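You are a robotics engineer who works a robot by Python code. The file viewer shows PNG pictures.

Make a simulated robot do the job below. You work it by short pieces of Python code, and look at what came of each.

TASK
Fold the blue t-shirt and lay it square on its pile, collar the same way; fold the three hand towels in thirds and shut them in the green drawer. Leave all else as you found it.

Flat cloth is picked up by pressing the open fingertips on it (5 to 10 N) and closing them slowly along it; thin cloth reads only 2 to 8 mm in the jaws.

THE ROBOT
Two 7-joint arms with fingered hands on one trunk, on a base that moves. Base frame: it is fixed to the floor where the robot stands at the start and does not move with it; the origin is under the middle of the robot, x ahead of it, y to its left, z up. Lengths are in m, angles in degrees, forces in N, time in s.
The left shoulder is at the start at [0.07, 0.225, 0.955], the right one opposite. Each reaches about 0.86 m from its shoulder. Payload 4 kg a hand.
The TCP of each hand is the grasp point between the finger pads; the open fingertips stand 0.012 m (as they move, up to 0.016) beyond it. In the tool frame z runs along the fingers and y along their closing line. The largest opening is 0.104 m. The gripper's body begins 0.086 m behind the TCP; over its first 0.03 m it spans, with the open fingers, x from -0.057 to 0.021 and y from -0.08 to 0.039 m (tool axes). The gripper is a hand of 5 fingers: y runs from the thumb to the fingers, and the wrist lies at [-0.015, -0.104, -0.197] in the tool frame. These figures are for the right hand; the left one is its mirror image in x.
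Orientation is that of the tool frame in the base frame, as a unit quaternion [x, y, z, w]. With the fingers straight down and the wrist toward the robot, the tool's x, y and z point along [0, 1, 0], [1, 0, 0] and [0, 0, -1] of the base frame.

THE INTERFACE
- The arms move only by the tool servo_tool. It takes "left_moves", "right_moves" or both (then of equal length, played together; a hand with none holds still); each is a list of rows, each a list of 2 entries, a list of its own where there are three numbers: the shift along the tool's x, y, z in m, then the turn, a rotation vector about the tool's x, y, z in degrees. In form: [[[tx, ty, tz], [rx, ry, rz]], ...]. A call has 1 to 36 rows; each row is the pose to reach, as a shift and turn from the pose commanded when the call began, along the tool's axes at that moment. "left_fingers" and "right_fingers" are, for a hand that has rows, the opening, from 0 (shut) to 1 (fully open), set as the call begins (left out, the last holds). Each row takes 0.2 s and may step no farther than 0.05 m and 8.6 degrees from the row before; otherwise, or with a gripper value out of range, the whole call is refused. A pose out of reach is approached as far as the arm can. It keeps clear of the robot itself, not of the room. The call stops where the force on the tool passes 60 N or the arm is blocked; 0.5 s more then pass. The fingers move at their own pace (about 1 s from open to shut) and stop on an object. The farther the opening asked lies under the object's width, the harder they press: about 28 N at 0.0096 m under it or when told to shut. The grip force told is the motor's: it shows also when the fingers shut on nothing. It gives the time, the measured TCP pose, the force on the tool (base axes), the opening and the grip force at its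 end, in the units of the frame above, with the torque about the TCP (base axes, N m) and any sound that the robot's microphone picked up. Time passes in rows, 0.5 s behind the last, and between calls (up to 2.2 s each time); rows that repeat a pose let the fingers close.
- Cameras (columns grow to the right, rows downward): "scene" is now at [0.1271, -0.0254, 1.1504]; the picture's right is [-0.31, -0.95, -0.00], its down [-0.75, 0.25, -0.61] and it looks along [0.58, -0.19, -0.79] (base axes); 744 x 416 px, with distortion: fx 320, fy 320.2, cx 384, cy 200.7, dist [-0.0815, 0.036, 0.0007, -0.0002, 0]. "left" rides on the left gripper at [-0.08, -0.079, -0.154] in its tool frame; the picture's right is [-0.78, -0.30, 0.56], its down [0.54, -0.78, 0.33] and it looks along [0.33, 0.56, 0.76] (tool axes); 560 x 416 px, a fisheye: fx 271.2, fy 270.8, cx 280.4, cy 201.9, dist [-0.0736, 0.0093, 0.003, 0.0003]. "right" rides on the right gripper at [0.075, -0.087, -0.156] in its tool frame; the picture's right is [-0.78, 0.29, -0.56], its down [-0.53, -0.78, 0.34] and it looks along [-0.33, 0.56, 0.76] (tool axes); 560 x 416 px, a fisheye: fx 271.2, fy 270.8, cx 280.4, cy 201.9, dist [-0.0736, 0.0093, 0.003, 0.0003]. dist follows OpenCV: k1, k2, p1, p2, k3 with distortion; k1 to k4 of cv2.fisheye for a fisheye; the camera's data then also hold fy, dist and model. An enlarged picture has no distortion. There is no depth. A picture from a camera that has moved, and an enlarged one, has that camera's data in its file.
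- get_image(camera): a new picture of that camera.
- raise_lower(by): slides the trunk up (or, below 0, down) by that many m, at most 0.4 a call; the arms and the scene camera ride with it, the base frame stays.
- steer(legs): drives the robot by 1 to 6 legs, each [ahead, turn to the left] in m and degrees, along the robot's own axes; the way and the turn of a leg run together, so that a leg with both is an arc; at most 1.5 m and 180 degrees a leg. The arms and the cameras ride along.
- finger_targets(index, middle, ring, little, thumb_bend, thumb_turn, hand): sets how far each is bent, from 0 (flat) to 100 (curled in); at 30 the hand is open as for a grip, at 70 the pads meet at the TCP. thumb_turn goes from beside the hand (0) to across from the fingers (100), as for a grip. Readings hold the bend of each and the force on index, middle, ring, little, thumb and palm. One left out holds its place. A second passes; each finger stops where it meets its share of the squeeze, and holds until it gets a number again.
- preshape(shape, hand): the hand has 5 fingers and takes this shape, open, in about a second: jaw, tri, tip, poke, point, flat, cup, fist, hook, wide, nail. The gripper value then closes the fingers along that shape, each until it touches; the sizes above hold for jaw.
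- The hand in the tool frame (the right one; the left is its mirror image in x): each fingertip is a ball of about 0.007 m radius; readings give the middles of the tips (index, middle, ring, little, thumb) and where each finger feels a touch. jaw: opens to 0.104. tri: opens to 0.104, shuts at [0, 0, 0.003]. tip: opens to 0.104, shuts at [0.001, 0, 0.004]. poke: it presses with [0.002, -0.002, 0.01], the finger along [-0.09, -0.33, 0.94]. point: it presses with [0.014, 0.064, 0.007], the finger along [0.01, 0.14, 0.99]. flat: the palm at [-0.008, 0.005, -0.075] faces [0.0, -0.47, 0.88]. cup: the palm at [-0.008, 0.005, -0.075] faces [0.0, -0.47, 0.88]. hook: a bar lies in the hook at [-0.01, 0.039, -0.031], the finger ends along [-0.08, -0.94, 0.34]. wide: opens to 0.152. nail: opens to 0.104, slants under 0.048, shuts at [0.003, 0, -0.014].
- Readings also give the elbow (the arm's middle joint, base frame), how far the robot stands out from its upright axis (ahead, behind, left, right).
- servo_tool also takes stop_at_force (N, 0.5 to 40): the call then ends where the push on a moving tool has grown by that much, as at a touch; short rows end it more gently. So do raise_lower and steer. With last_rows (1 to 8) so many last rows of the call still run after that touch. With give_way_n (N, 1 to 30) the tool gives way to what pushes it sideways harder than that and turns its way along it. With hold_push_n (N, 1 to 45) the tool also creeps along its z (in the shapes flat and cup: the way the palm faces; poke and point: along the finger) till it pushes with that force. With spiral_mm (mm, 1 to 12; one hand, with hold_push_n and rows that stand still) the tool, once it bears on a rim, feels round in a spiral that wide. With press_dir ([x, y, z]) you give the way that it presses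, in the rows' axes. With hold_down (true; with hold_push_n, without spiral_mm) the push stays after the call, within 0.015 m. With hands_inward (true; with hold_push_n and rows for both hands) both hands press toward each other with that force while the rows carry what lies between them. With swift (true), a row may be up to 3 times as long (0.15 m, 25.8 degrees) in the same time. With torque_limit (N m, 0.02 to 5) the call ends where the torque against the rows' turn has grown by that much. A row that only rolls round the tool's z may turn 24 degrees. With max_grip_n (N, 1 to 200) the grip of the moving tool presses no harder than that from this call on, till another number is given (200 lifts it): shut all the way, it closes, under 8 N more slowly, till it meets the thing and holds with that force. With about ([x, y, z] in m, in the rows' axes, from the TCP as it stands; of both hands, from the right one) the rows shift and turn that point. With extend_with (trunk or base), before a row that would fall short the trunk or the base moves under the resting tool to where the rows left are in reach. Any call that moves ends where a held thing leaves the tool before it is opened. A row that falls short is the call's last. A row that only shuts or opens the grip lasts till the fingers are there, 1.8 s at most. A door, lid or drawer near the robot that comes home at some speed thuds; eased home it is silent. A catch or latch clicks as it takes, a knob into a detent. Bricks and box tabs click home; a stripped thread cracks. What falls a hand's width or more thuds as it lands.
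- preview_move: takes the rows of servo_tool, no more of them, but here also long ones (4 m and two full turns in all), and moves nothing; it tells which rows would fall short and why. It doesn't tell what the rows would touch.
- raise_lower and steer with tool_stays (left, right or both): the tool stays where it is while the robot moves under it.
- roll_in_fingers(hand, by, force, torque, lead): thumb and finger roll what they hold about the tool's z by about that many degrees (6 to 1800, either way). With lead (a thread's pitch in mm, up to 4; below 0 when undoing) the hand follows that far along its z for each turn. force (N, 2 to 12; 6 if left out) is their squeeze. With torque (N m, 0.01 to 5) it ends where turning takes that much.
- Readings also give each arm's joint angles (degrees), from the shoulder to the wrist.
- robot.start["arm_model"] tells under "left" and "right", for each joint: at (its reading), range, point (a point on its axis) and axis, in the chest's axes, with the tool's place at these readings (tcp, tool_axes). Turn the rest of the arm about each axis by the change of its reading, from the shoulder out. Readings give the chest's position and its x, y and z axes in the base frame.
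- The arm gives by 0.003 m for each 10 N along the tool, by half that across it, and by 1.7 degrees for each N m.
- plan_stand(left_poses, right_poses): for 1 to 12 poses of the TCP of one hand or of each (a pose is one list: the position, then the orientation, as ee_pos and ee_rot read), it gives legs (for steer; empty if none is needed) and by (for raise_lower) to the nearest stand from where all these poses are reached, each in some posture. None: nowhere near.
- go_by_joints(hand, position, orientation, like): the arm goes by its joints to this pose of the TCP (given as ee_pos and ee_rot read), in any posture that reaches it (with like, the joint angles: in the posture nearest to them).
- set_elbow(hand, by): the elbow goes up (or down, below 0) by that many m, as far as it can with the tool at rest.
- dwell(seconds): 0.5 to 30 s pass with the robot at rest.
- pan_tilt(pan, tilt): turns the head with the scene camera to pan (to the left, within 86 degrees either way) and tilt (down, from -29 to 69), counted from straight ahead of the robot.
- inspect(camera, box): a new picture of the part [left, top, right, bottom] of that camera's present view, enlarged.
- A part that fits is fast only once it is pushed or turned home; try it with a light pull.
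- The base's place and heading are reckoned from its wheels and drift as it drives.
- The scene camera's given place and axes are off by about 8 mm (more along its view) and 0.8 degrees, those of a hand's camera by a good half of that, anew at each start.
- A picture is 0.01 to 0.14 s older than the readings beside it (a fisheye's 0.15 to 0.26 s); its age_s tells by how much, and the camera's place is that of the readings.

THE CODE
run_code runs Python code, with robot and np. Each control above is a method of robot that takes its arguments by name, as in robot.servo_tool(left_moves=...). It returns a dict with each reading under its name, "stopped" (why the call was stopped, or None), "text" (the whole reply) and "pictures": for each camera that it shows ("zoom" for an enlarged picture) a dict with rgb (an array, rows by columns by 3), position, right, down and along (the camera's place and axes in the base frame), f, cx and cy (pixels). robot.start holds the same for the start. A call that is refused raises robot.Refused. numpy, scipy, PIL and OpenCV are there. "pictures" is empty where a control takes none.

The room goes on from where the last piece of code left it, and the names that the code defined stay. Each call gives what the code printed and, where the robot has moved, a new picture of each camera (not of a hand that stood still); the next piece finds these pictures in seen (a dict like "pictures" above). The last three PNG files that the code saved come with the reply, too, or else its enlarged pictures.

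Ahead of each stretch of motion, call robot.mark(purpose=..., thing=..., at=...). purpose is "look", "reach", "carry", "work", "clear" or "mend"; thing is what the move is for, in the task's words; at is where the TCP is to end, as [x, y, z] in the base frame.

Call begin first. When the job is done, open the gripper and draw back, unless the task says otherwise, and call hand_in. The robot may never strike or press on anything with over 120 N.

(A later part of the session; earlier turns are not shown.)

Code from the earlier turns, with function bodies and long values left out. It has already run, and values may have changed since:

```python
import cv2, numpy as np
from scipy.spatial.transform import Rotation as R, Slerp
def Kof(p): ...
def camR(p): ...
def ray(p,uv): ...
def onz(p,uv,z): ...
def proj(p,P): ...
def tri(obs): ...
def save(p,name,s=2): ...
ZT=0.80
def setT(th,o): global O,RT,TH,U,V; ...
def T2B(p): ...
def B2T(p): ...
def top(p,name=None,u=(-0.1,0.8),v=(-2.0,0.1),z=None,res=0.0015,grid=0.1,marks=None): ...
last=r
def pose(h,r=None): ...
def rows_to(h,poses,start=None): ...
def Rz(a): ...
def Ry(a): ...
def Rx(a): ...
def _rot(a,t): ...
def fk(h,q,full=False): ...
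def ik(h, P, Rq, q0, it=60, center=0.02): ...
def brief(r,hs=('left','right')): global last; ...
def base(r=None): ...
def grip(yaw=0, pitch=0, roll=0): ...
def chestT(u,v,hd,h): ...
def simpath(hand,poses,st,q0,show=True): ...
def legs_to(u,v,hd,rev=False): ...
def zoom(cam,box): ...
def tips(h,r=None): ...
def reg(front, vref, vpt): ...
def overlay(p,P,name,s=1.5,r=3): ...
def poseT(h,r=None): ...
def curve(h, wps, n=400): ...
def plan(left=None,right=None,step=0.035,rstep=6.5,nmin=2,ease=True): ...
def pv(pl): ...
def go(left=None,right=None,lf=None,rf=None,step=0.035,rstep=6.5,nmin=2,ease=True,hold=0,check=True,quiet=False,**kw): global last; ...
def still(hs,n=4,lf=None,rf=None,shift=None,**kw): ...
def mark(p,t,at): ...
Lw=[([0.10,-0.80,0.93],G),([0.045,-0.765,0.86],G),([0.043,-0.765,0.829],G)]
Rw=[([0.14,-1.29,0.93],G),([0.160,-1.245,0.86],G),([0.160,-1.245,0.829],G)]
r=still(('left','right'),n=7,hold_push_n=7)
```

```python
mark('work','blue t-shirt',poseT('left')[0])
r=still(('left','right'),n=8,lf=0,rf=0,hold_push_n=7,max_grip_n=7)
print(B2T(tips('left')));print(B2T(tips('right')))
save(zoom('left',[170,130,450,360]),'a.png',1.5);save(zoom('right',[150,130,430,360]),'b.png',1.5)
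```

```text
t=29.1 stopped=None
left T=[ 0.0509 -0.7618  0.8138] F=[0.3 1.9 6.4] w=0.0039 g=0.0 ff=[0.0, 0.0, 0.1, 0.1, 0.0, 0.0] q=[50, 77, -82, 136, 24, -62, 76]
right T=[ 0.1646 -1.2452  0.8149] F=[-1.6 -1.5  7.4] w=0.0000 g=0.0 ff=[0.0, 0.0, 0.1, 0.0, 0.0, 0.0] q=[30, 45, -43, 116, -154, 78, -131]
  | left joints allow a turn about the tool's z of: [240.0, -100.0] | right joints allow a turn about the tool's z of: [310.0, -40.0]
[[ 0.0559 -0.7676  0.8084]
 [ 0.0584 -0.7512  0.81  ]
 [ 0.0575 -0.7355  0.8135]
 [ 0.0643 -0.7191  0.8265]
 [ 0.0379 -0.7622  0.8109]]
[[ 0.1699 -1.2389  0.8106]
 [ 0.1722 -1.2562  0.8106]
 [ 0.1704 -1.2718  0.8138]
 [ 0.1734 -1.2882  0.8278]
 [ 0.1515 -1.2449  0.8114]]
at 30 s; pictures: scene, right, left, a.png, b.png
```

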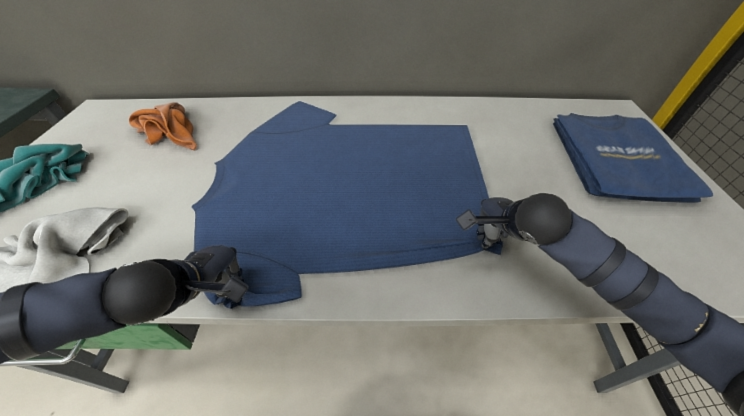

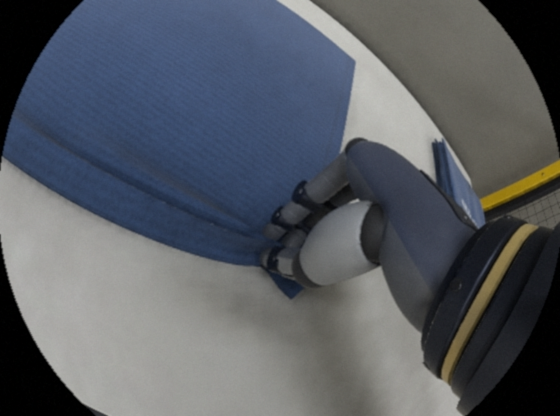

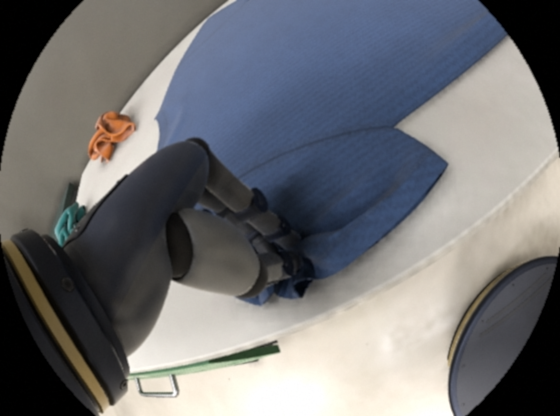

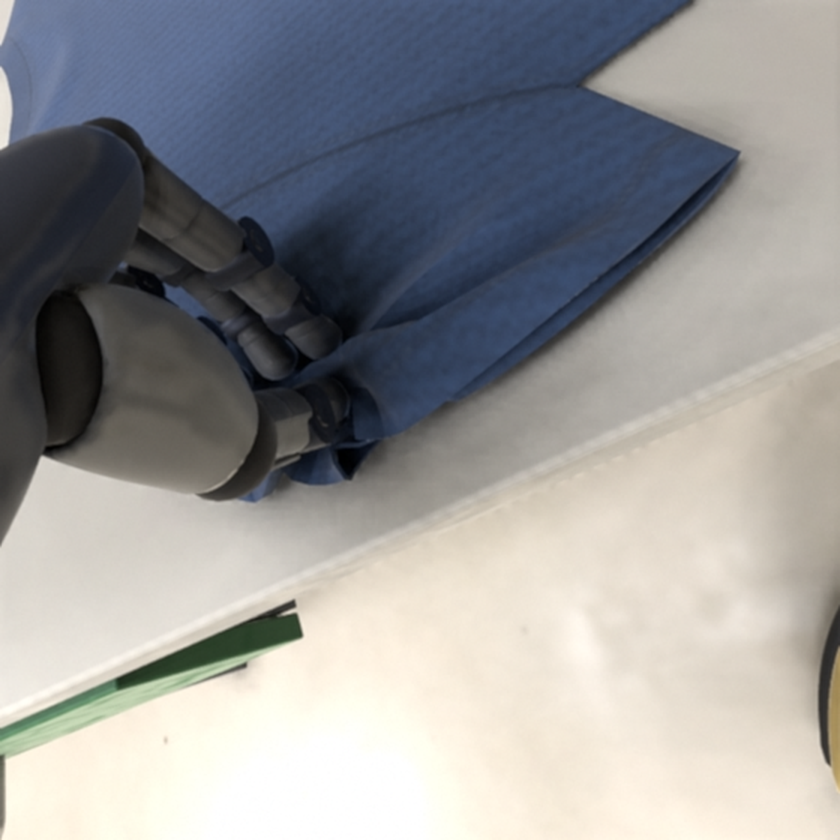

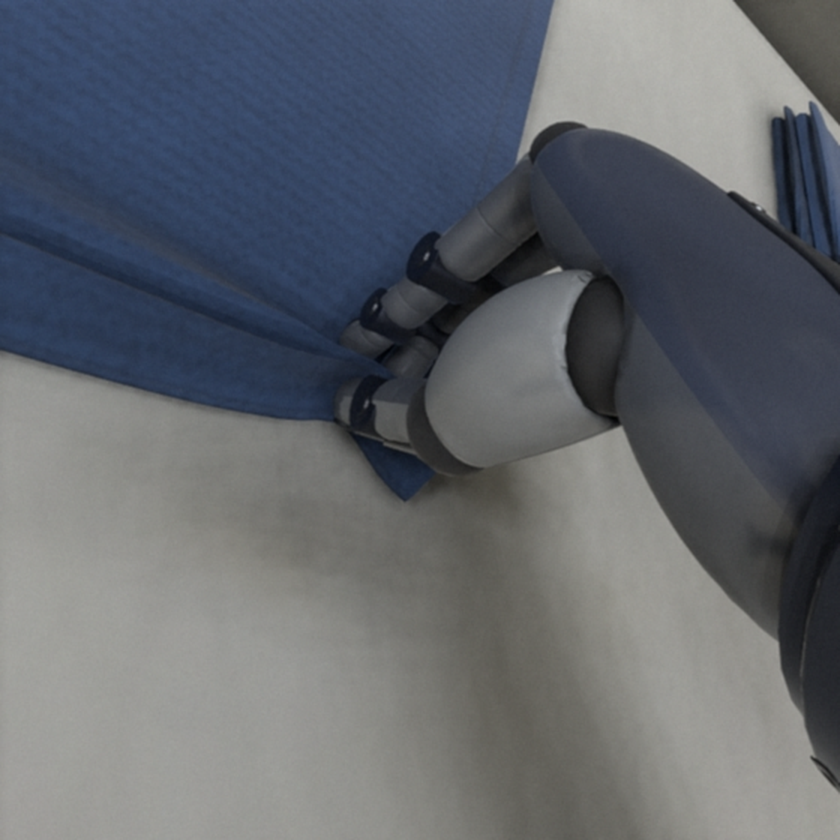

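```python
Sx=seen['scene']
print(B2T(onz(Sx,[(467,125.5),(330,124.5),(215,163),(192,206.5)],0.804)))
mark('work','blue t-shirt',[0.185,-0.762,0.925])
Lw=[([0.075,-0.762,0.865],grip(0,0)),([0.125,-0.762,0.905],grip(0,-3)),([0.185,-0.762,0.925],grip(0,-6))]
Rw=[([0.170,-1.245,0.835],grip(0,-3)),([0.180,-1.245,0.850],grip(0,-9)),([0.198,-1.245,0.858],grip(0,-16))]
r=go(Lw,Rw,lf=0,rf=0,step=0.025,max_grip_n=25)
```

```text
[[ 0.5833 -1.2839  0.804 ]
 [ 0.5879 -0.8734  0.804 ]
 [ 0.4172 -0.5831  0.804 ]
 [ 0.2634 -0.5826  0.804 ]]
t=32.3 stopped=None
left T=[ 0.1855 -0.7615  0.9236] F=[-1.2 -0.3 -0.1] w=0.0000 g=24.9 ff=[0.0, 0.0, 0.0, 0.0, 0.1, 0.1] q=[71, 62, -71, 112, 59, -75, 51]
right T=[ 0.1973 -1.245   0.8536] F=[-1.5 -0.1 -0.4] w=0.0000 g=24.8 ff=[0.0, 0.0, 0.1, 0.0, 0.0, 0.0] q=[46, 37, -43, 100, -136, 94, -140]
  | left joints allow a turn about the tool's z of: [200.0, -150.0] | right joints allow a turn about the tool's z of: [140.0, -30.0]
at 32 s; pictures: scene, right, left
```

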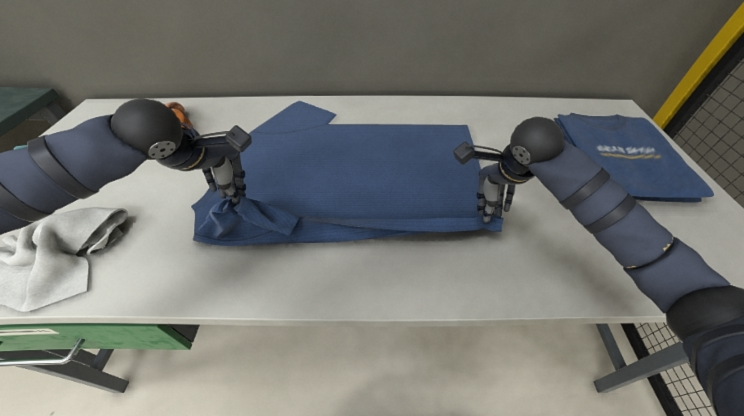

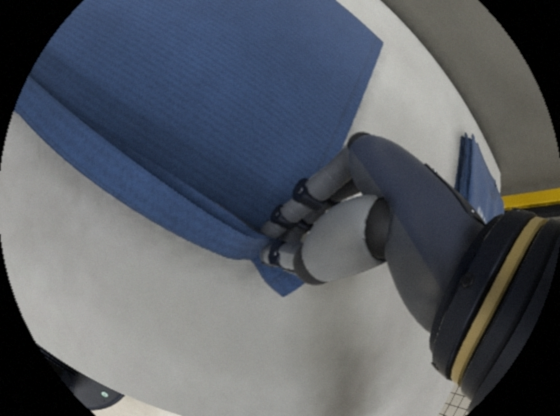

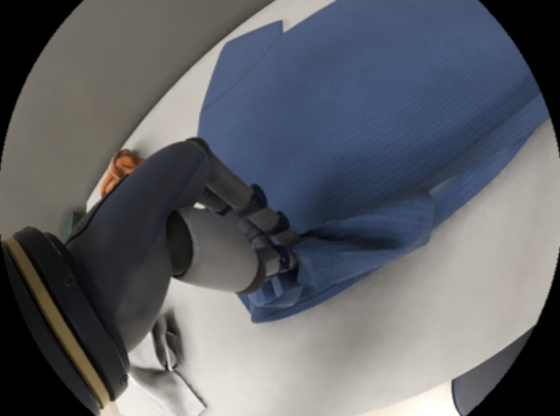

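```python
def look(box=None,name='a.png',u=(-0.05,0.8),v=(-1.45,-0.45),res=0.001,z=None,raw='b.png',grid=0.05,marks=None):
    S=robot.get_image(camera='scene')['pictures']['scene']
    if box is None:
        c=proj(S,T2B([[a,b,ZT] for a in u for b in v])); c=c[c[:,0]>-5000]
        box=[max(0,c[:,0].min()),max(0,c[:,1].min()),min(743,c[:,0].max()),min(415,c[:,1].max())]
    Z=zoom('scene',box)
    top([S,Z],name,u=u,v=v,res=res,z=z,grid=grid,marks=marks)
    if raw: save(Z,raw,1.7)
    return S,Z
S,Z=look([180,90,520,280])
```

```text
at 33 s; pictures: a.png, b.png
```

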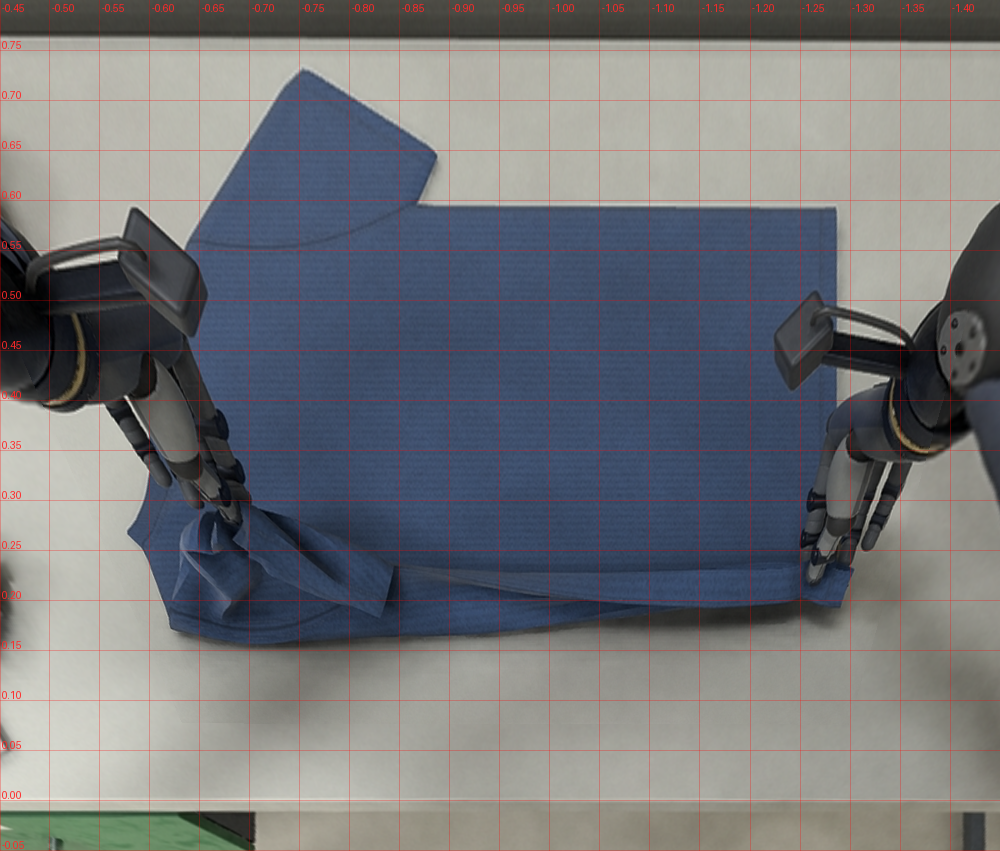

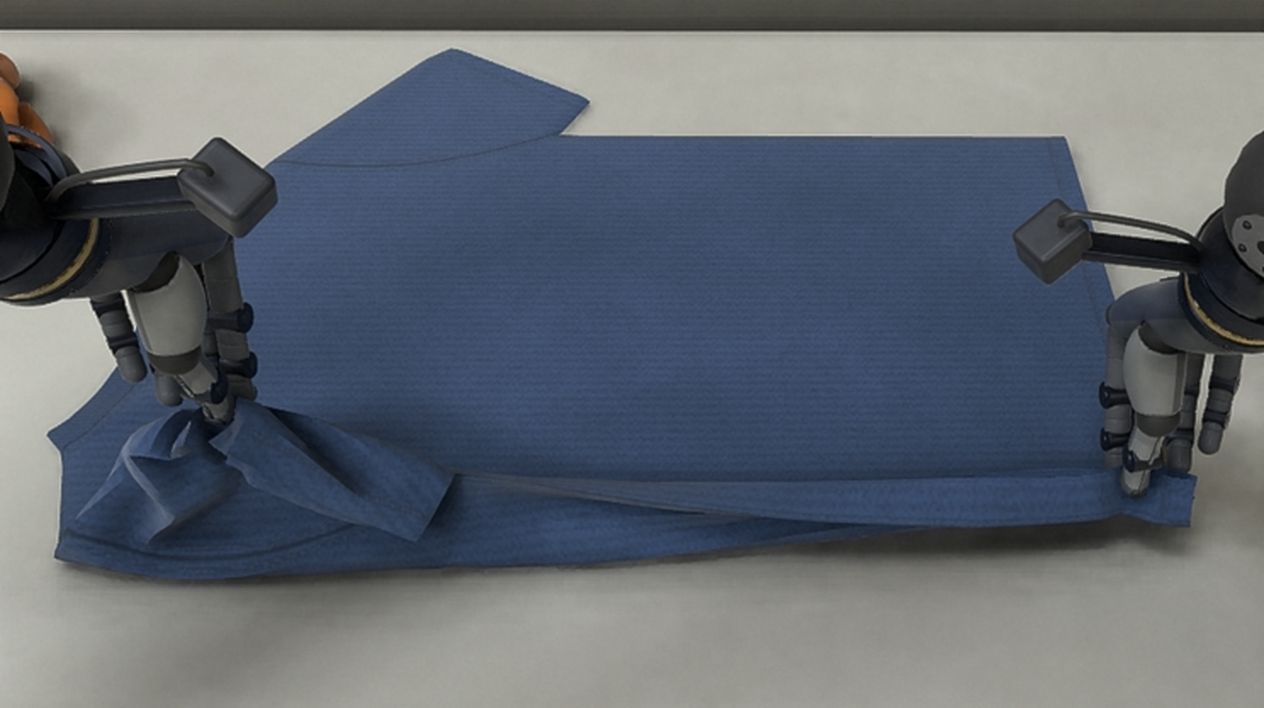

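```python
mark('work','blue t-shirt',[0.36,-0.762,0.838])
Lw=[([0.255,-0.762,0.915],grip(0,-10)),([0.32,-0.762,0.878],grip(0,-14)),([0.36,-0.762,0.838],grip(0,-16))]
Rw=[([0.218,-1.245,0.858],grip(0,-24)),([0.240,-1.245,0.848],grip(0,-32)),([0.256,-1.245,0.834],grip(0,-38))]
r=go(Lw,Rw,step=0.025)
S,Z=look([180,90,520,280])
```

```text
t=35.8 stopped=None
left T=[ 0.3586 -0.762   0.8364] F=[-0.2  0.5  0.7] w=0.0000 g=24.8 ff=[0.0, 0.0, 0.0, 0.1, 0.0, 0.0] q=[74, 26, -71, 44, 65, -67, 18]
right T=[ 0.2564 -1.2445  0.8345] F=[-0.7  1.  -0.1] w=0.0000 g=24.9 ff=[0.1, 0.0, 0.0, 0.0, 0.0, 0.0] q=[64, 21, -51, 55, -126, 98, -157]
  | left joints allow a turn about the tool's z of: [30.0, -50.0] | right joints allow a turn about the tool's z of: [60.0, -10.0]
at 36 s; pictures: scene, right, left, a.png, b.png
```

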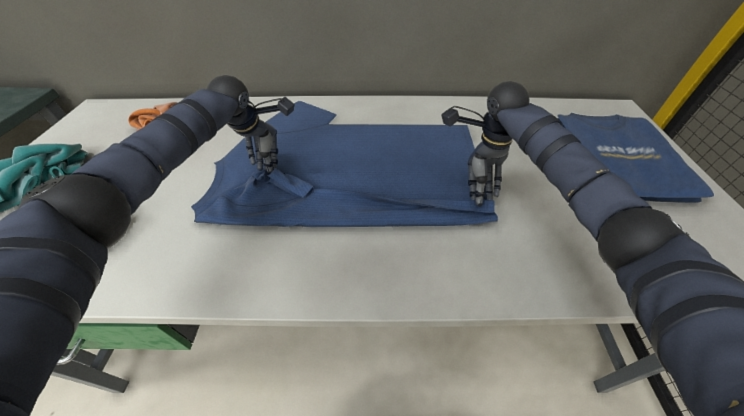

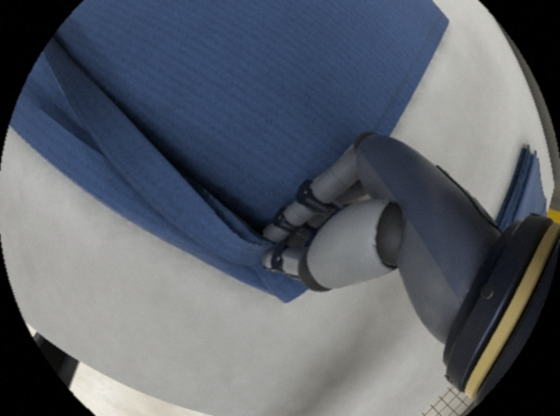

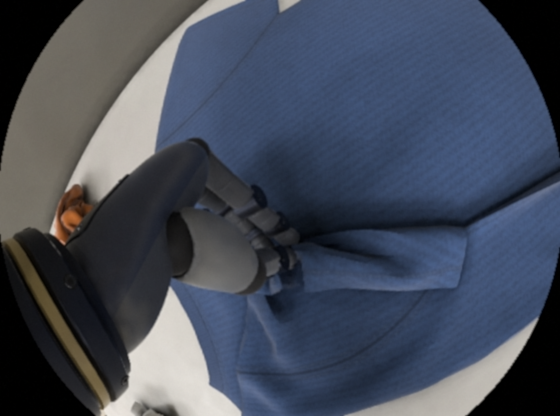

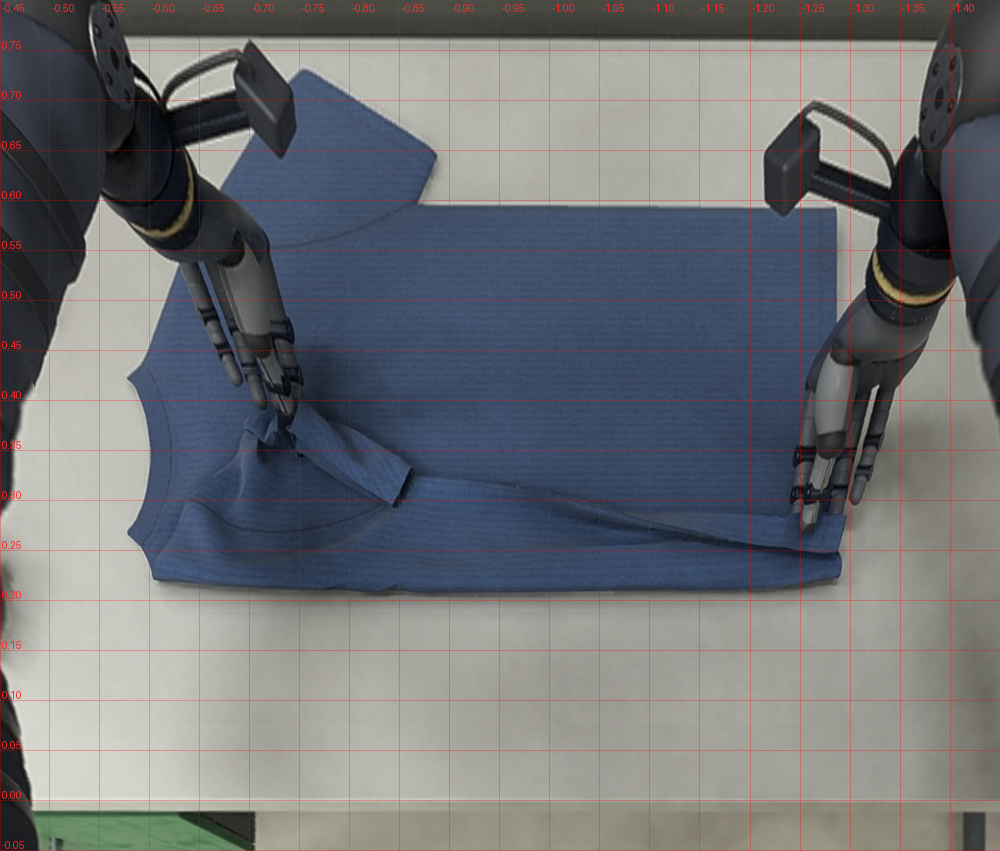

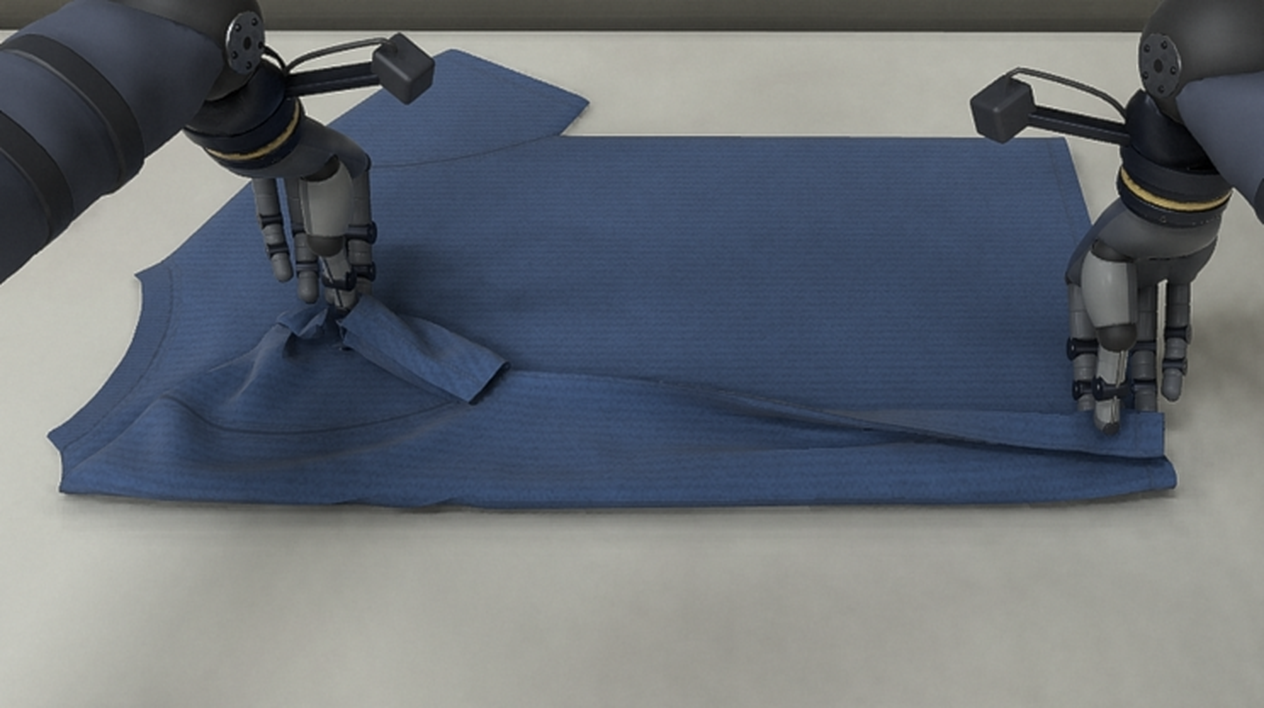

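```python
mark('clear','blue t-shirt',[0.40,-0.762,0.92])
Lw=[([0.366,-0.762,0.836],grip(0,-13)),([0.392,-0.762,0.838],grip(0,-6)),([0.405,-0.762,0.92],grip(0,0))]
Rw=[([0.264,-1.245,0.834],grip(0,-33)),([0.300,-1.245,0.836],grip(0,-20)),([0.335,-1.245,0.92],grip(0,0))]
r=go(Lw,Rw,lf=0.42,rf=0.42,step=0.02,rstep=4)
S,Z=look([180,90,520,280])
```

```text
t=39.7 stopped=None
left T=[ 0.4056 -0.7613  0.9203] F=[0.7 2.8 0.9] w=0.0438 g=0.2 ff=[0.0, 0.0, 0.0, 0.0, 0.0, 0.0] q=[78, 31, -71, 54, 60, -60, 24]
right T=[ 0.3347 -1.2458  0.9197] F=[-1.2  0.2 -0.2] w=0.0451 g=0.1 ff=[0.0, 0.1, 0.0, 0.1, 0.0, 0.0] q=[61, 31, -48, 80, -141, 78, -146]
  | left joints allow a turn about the tool's z of: [40.0, -70.0] | right joints allow a turn about the tool's z of: [100.0, -20.0]
at 40 s; pictures: scene, right, left, a.png, b.png
```

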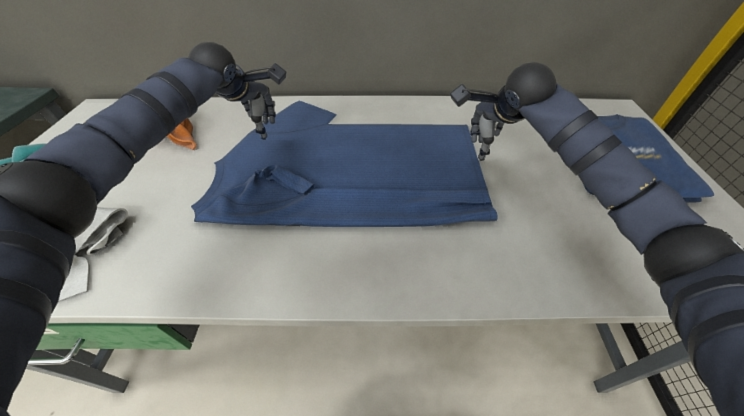

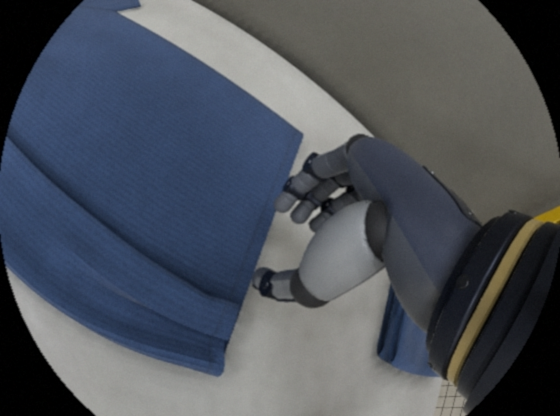

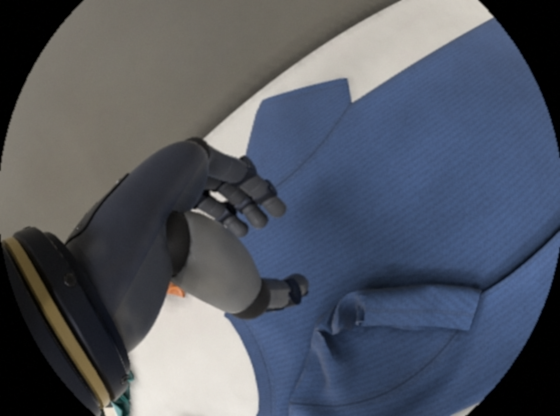

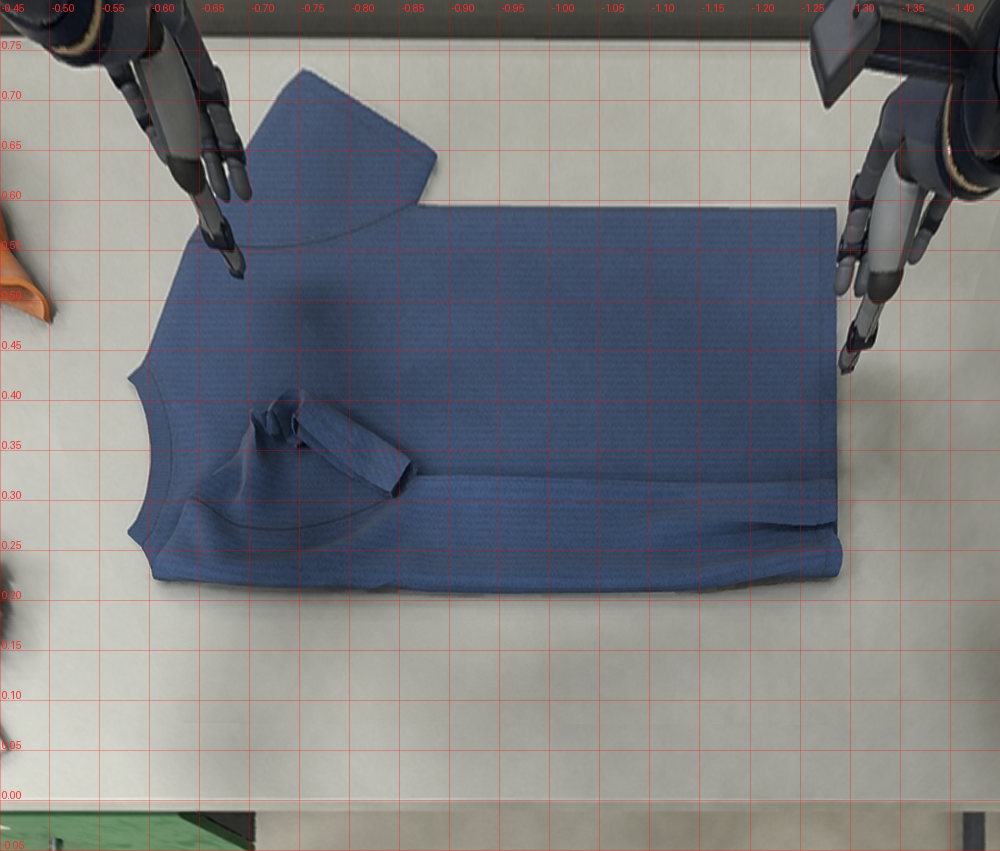

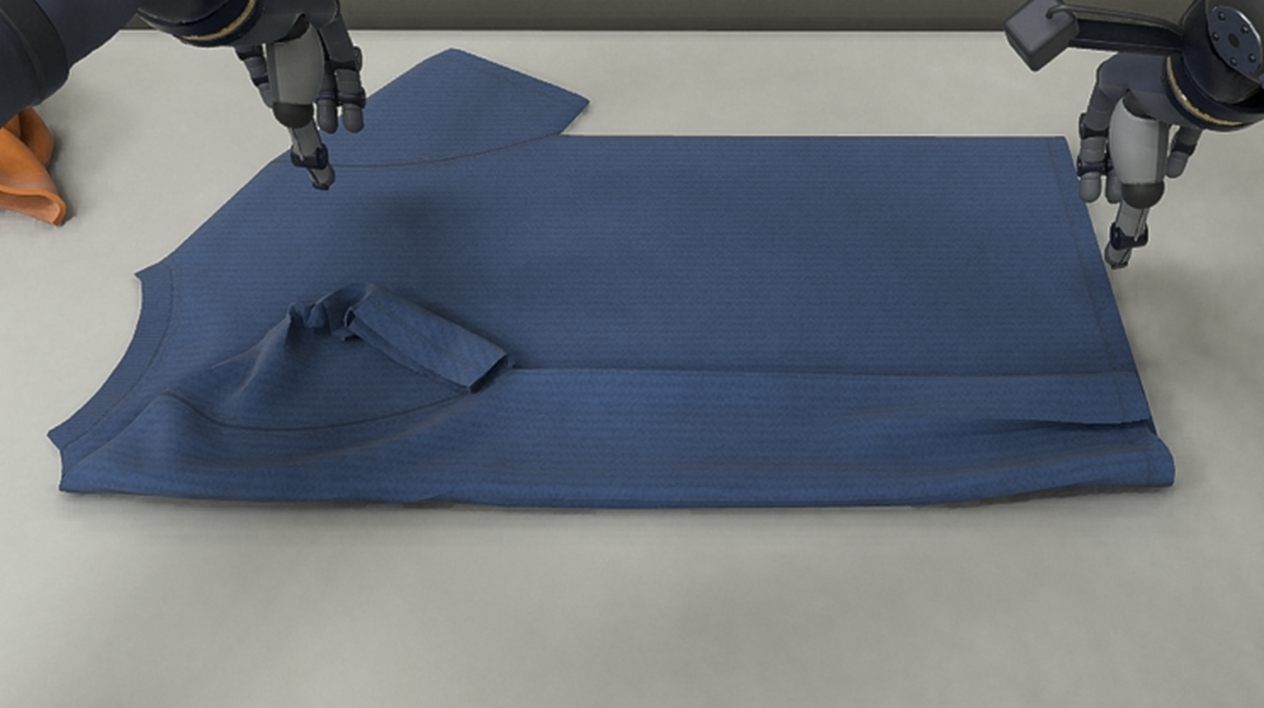

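```python
Z1=zoom('scene',[235,145,335,215]); Z2=zoom('left',[290,230,500,400])
save(Z1,'a.png',1.5);save(Z2,'b.png',1.5);print(Z1['rgb'].shape,Z2['rgb'].shape)
```

```text
(417, 744, 3) (560, 560, 3)
at 40 s; pictures: a.png, b.png
```

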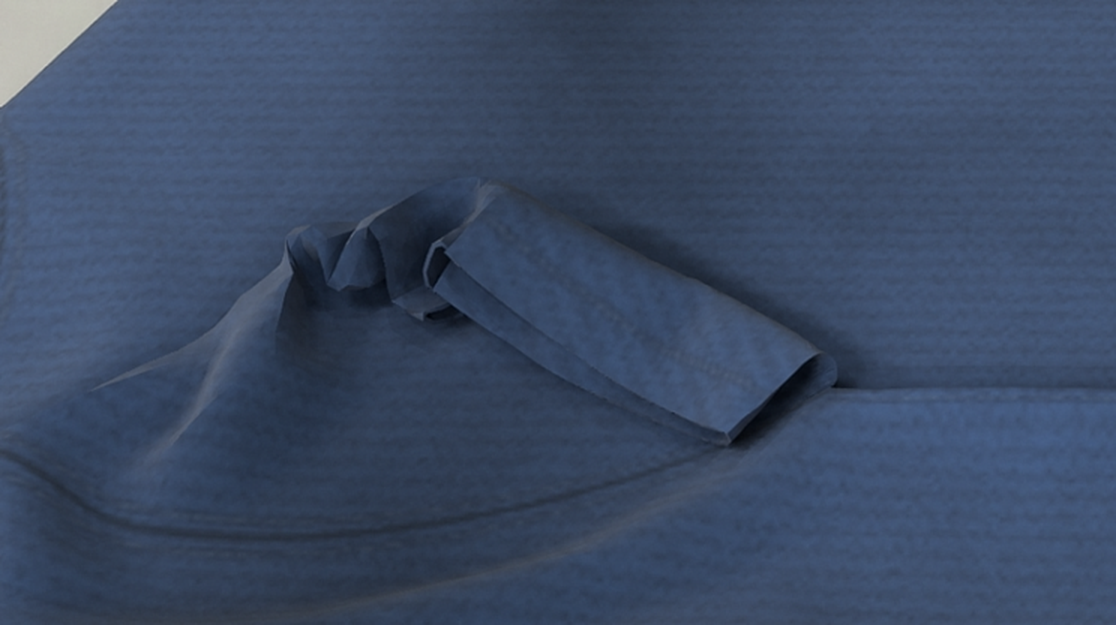

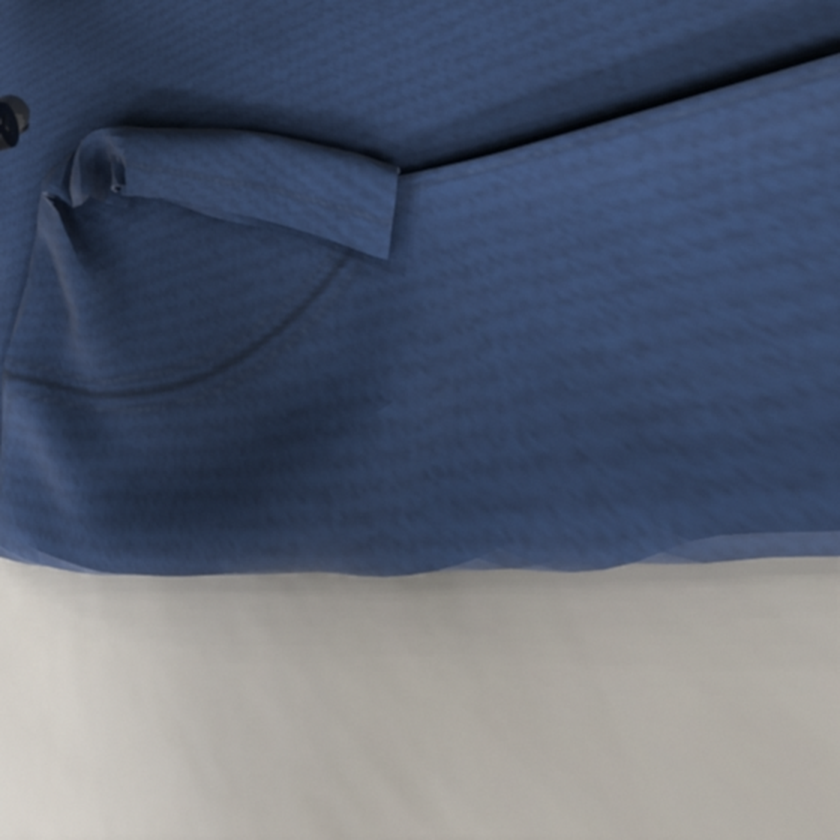

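```python
def t2(a,b,s=1.5,A=None,B=None):
    X,e=tri([(A or Z1,np.array(a)/s),(B or Z2,np.array(b)/s)]);return B2T(X).round(4),e
print('cuff corner',t2((729,440),(388,259)))
print('cuff mid',t2((445,252),(122,190)))
print('crest end',t2((820,352),(398,168)))
print('tip',t2((288,240),(47,192)))
```

```text
cuff corner (array([ 0.2818, -0.8516,  0.8256]), [0.0014, 0.0014])
cuff mid (array([ 0.3381, -0.7673,  0.8392]), [0.0003, 0.0003])
crest end (array([ 0.3084, -0.8736,  0.8321]), [0.0027, 0.0027])
tip (array([ 0.352 , -0.7199,  0.8303]), [0.0016, 0.0016])
at 40 s; pictures: none, as the robot has not moved
```

```python
mark('work','blue t-shirt sleeve',[0.43,-0.795,0.825])
Lw=[([0.31,-0.765,0.885],grip(0,0)),([0.285,-0.772,0.845],grip(-8,2)),([0.300,-0.776,0.827],grip(-10,4)),([0.36,-0.788,0.825],grip(-12,8)),([0.43,-0.80,0.824],grip(-12,12)),([0.45,-0.79,0.86],grip(-8,12)),([0.45,-0.77,0.92],grip(0,8))]
r=go(Lw,None,lf=0.1,step=0.025,rstep=4)
S,Z=look([180,90,520,280])
```

```text
t=43.6 stopped=None
left T=[ 0.4497 -0.7703  0.9201] F=[-2.8  0.7  2.1] w=0.0111 g=0.2 ff=[0.0, 0.0, 0.1, 0.0, 0.0, 0.0] q=[79, 26, -74, 46, 59, -48, 24]
  | left joints allow a turn about the tool's z of: [30.0, -50.0]
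at 44 s; pictures: scene, left, a.png, b.png
```

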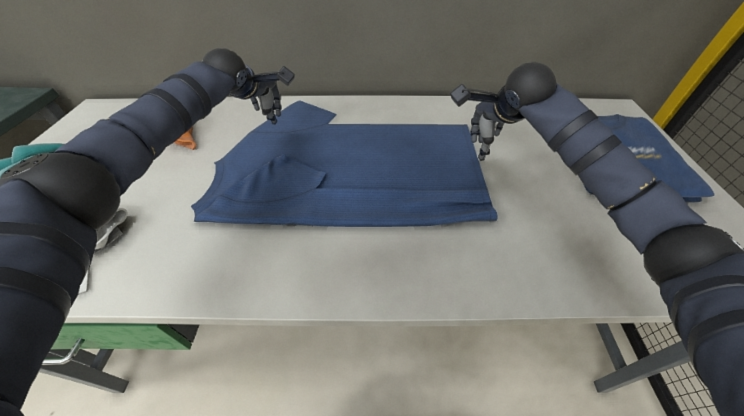

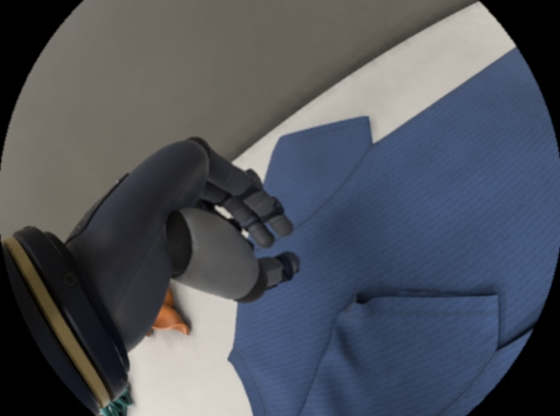

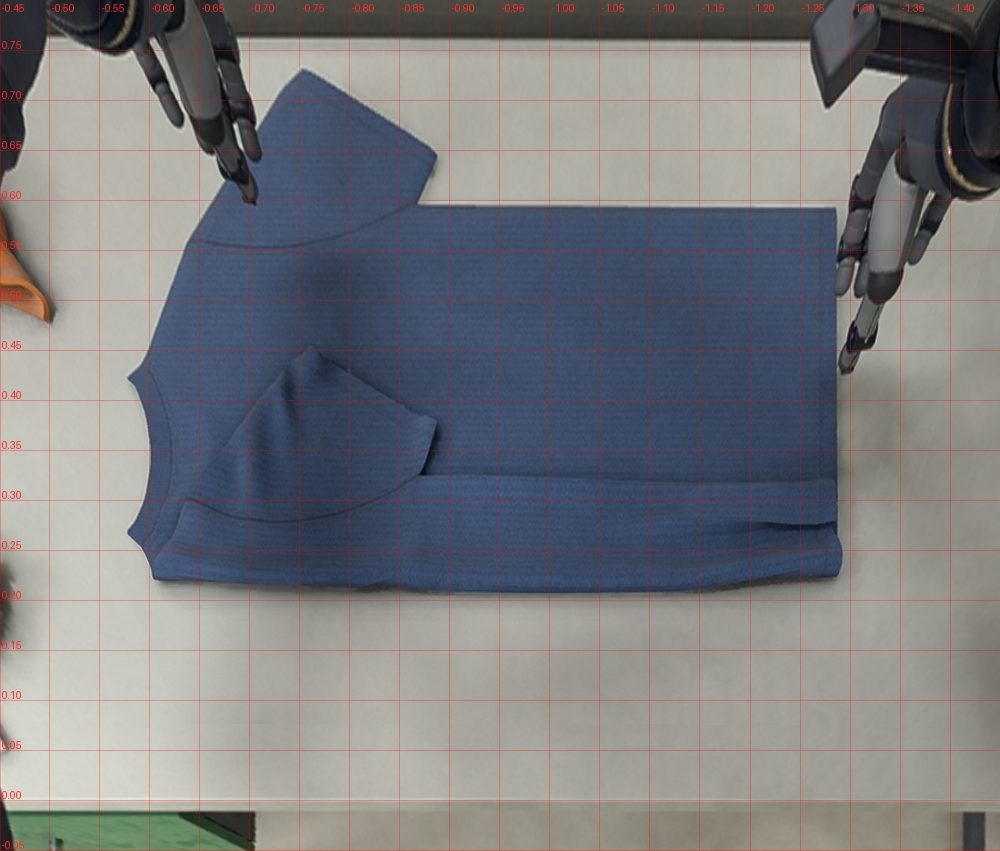

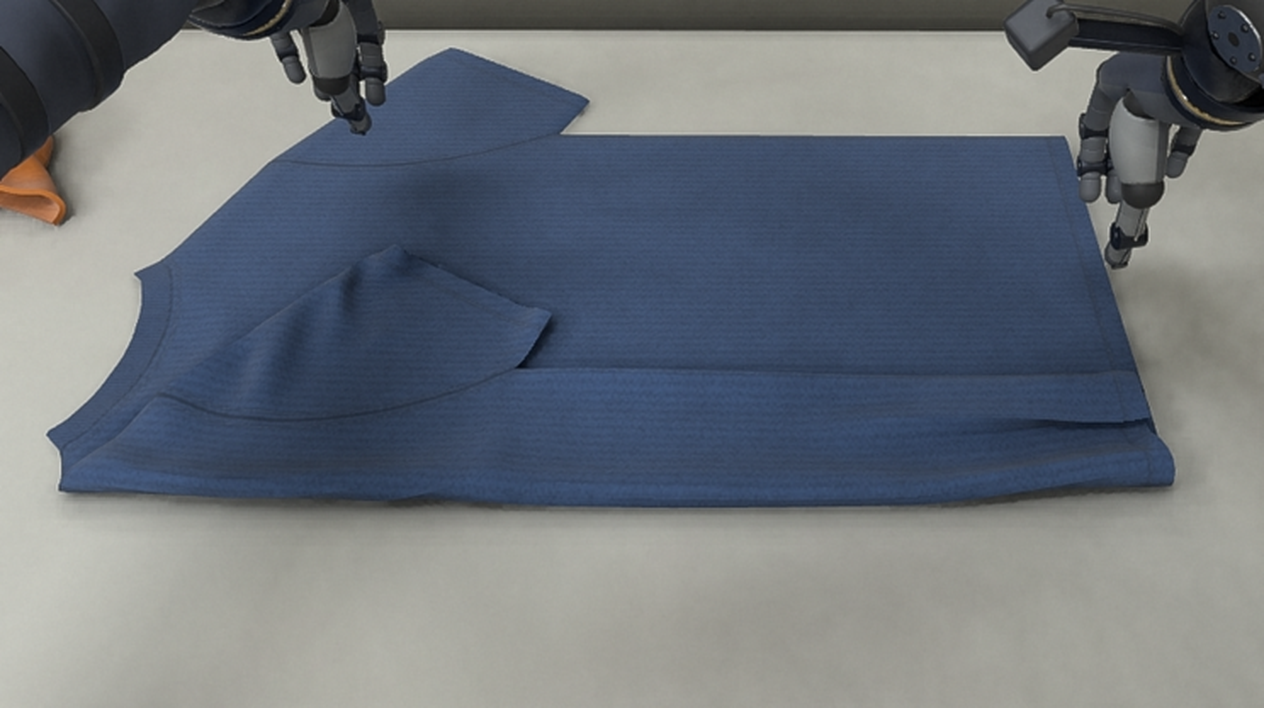

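```python
def chest(r=None):
    r=r or last; return np.array(r['chest position']),R.from_matrix(np.array(r['chest axes']).T)
c,rc=chest(); q0=np.array(last['left_joint angles'])
for z in (0.72,0.78,0.83):
  for y in (0.0,0.08):
    d=np.array([-0.55,-0.65,-0.52]);d/=np.linalg.norm(d); res=[]
    for roll in range(0,360,30):
        rr=R.align_vectors([d],[[0,0,1]])[0]*R.from_euler('z',roll,degrees=True)
        q,ep,er=ik('left',np.array([0.25,y,z-c[2]]),rr,q0)
        if ep>0.003: continue
        path=[]
        for s in np.linspace(0.2,1,5):
            p,A=fk('left',q0+(q-q0)*s); path.append((rc.apply(p)+c,rc*R.from_matrix(A)))
        xs=np.arange(0.22,-0.11,-0.02)
        path+=[(rc.apply([x,y,z-c[2]])+c,rc*rr) for x in xs]
        t=robot.preview_move(left_moves=rows_to('left',path))['text'].split('\n')[0]
        if 'fall short' in t:
            k=int(t.split('row ')[1].split(',')[0].split(' ')[0]); res.append((roll,round(float(xs[k-6]),2) if k>5 else None,'body' if 'body' in t else 'lim'))
        else: res.append((roll,'all'))
    print(z,y,res)
```

```text
0.72 0.0 [(0, -0.04, 'body'), (30, -0.04, 'body'), (60, 0.0, 'lim'), (90, -0.04, 'body'), (120, -0.04, 'body'), (150, -0.04, 'body'), (180, -0.04, 'body'), (210, -0.04, 'body'), (240, -0.04, 'body'), (270, -0.06, 'body'), (300, -0.06, 'body'), (330, -0.04, 'body')]
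0.72 0.08 [(0, -0.04, 'body'), (30, -0.02, 'lim'), (60, 0.02, 'lim'), (90, -0.04, 'body'), (120, -0.06, 'body'), (150, -0.06, 'body'), (180, -0.04, 'body'), (210, -0.04, 'body'), (240, -0.04, 'body'), (270, -0.06, 'body'), (300, -0.06, 'body'), (330, -0.04, 'body')]
0.78 0.0 [(0, -0.04, 'body'), (30, -0.04, 'body'), (60, -0.02, 'lim'), (90, 0.04, 'lim'), (120, 0.08, 'body'), (150, 0.12, 'body'), (180, 0.12, 'body'), (210, -0.04, 'body'), (240, -0.04, 'body'), (270, -0.06, 'body'), (300, -0.06, 'body'), (330, -0.04, 'body')]
0.78 0.08 [(0, -0.04, 'body'), (30, 0.02, 'lim'), (60, 0.04, 'lim'), (90, 0.02, 'body'), (120, 0.1, 'lim'), (150, 0.14, 'lim'), (180, 0.14, 'lim'), (210, -0.04, 'body'), (240, -0.04, 'body'), (270, -0.06, 'body'), (300, -0.06, 'body'), (330, -0.04, 'body')]
0.83 0.0 [(0, -0.04, 'body'), (60, 0.0, 'body'), (90, 0.06, 'body'), (120, 0.1, 'body'), (150, 0.16, 'lim'), (180, 0.18, 'lim'), (210, 0.14, 'lim'), (240, -0.04, 'body'), (270, -0.06, 'body'), (300, -0.06, 'body'), (330, -0.04, 'body')]
0.83 0.08 [(0, -0.04, 'body'), (30, 0.04, 'lim'), (60, 0.04, 'lim'), (90, 0.08, 'lim'), (120, 0.14, 'lim'), (150, 0.2, 'lim'), (180, 0.2, 'lim'), (210, 0.14, 'lim'), (240, -0.04, 'body'), (270, -0.06, 'body'), (300, -0.06, 'body'), (330, -0.04, 'body')]
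at 44 s; pictures: scene
```

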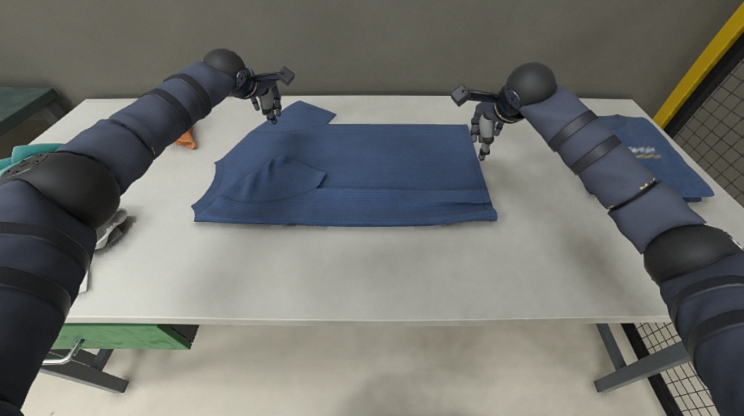

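```python
mark('reach','blue t-shirt',[0.695,-0.77,0.92])
brief(robot.steer(legs=[[0.245,0.0]]));print(base())
S,Z=look([100,110,640,415])
```

```text
t=46.1 stopped=None
left T=[ 0.6935 -0.7756  0.9203] F=[0.2 0.8 2.9] w=0.0111 g=0.1 ff=[0.0, 0.0, 0.1, 0.0, 0.1, 0.0] q=[79, 26, -74, 46, 59, -48, 24]
right T=[ 0.5765 -1.2501  0.9199] F=[-1.  -0.8  0. ] w=0.0451 g=0.1 ff=[0.1, 0.0, 0.0, 0.0, 0.1, 0.0] q=[61, 31, -48, 80, -141, 78, -146]
[-0.1097 -1.0329 -0.3718]
at 46 s; pictures: scene, right, left, a.png, b.png
```

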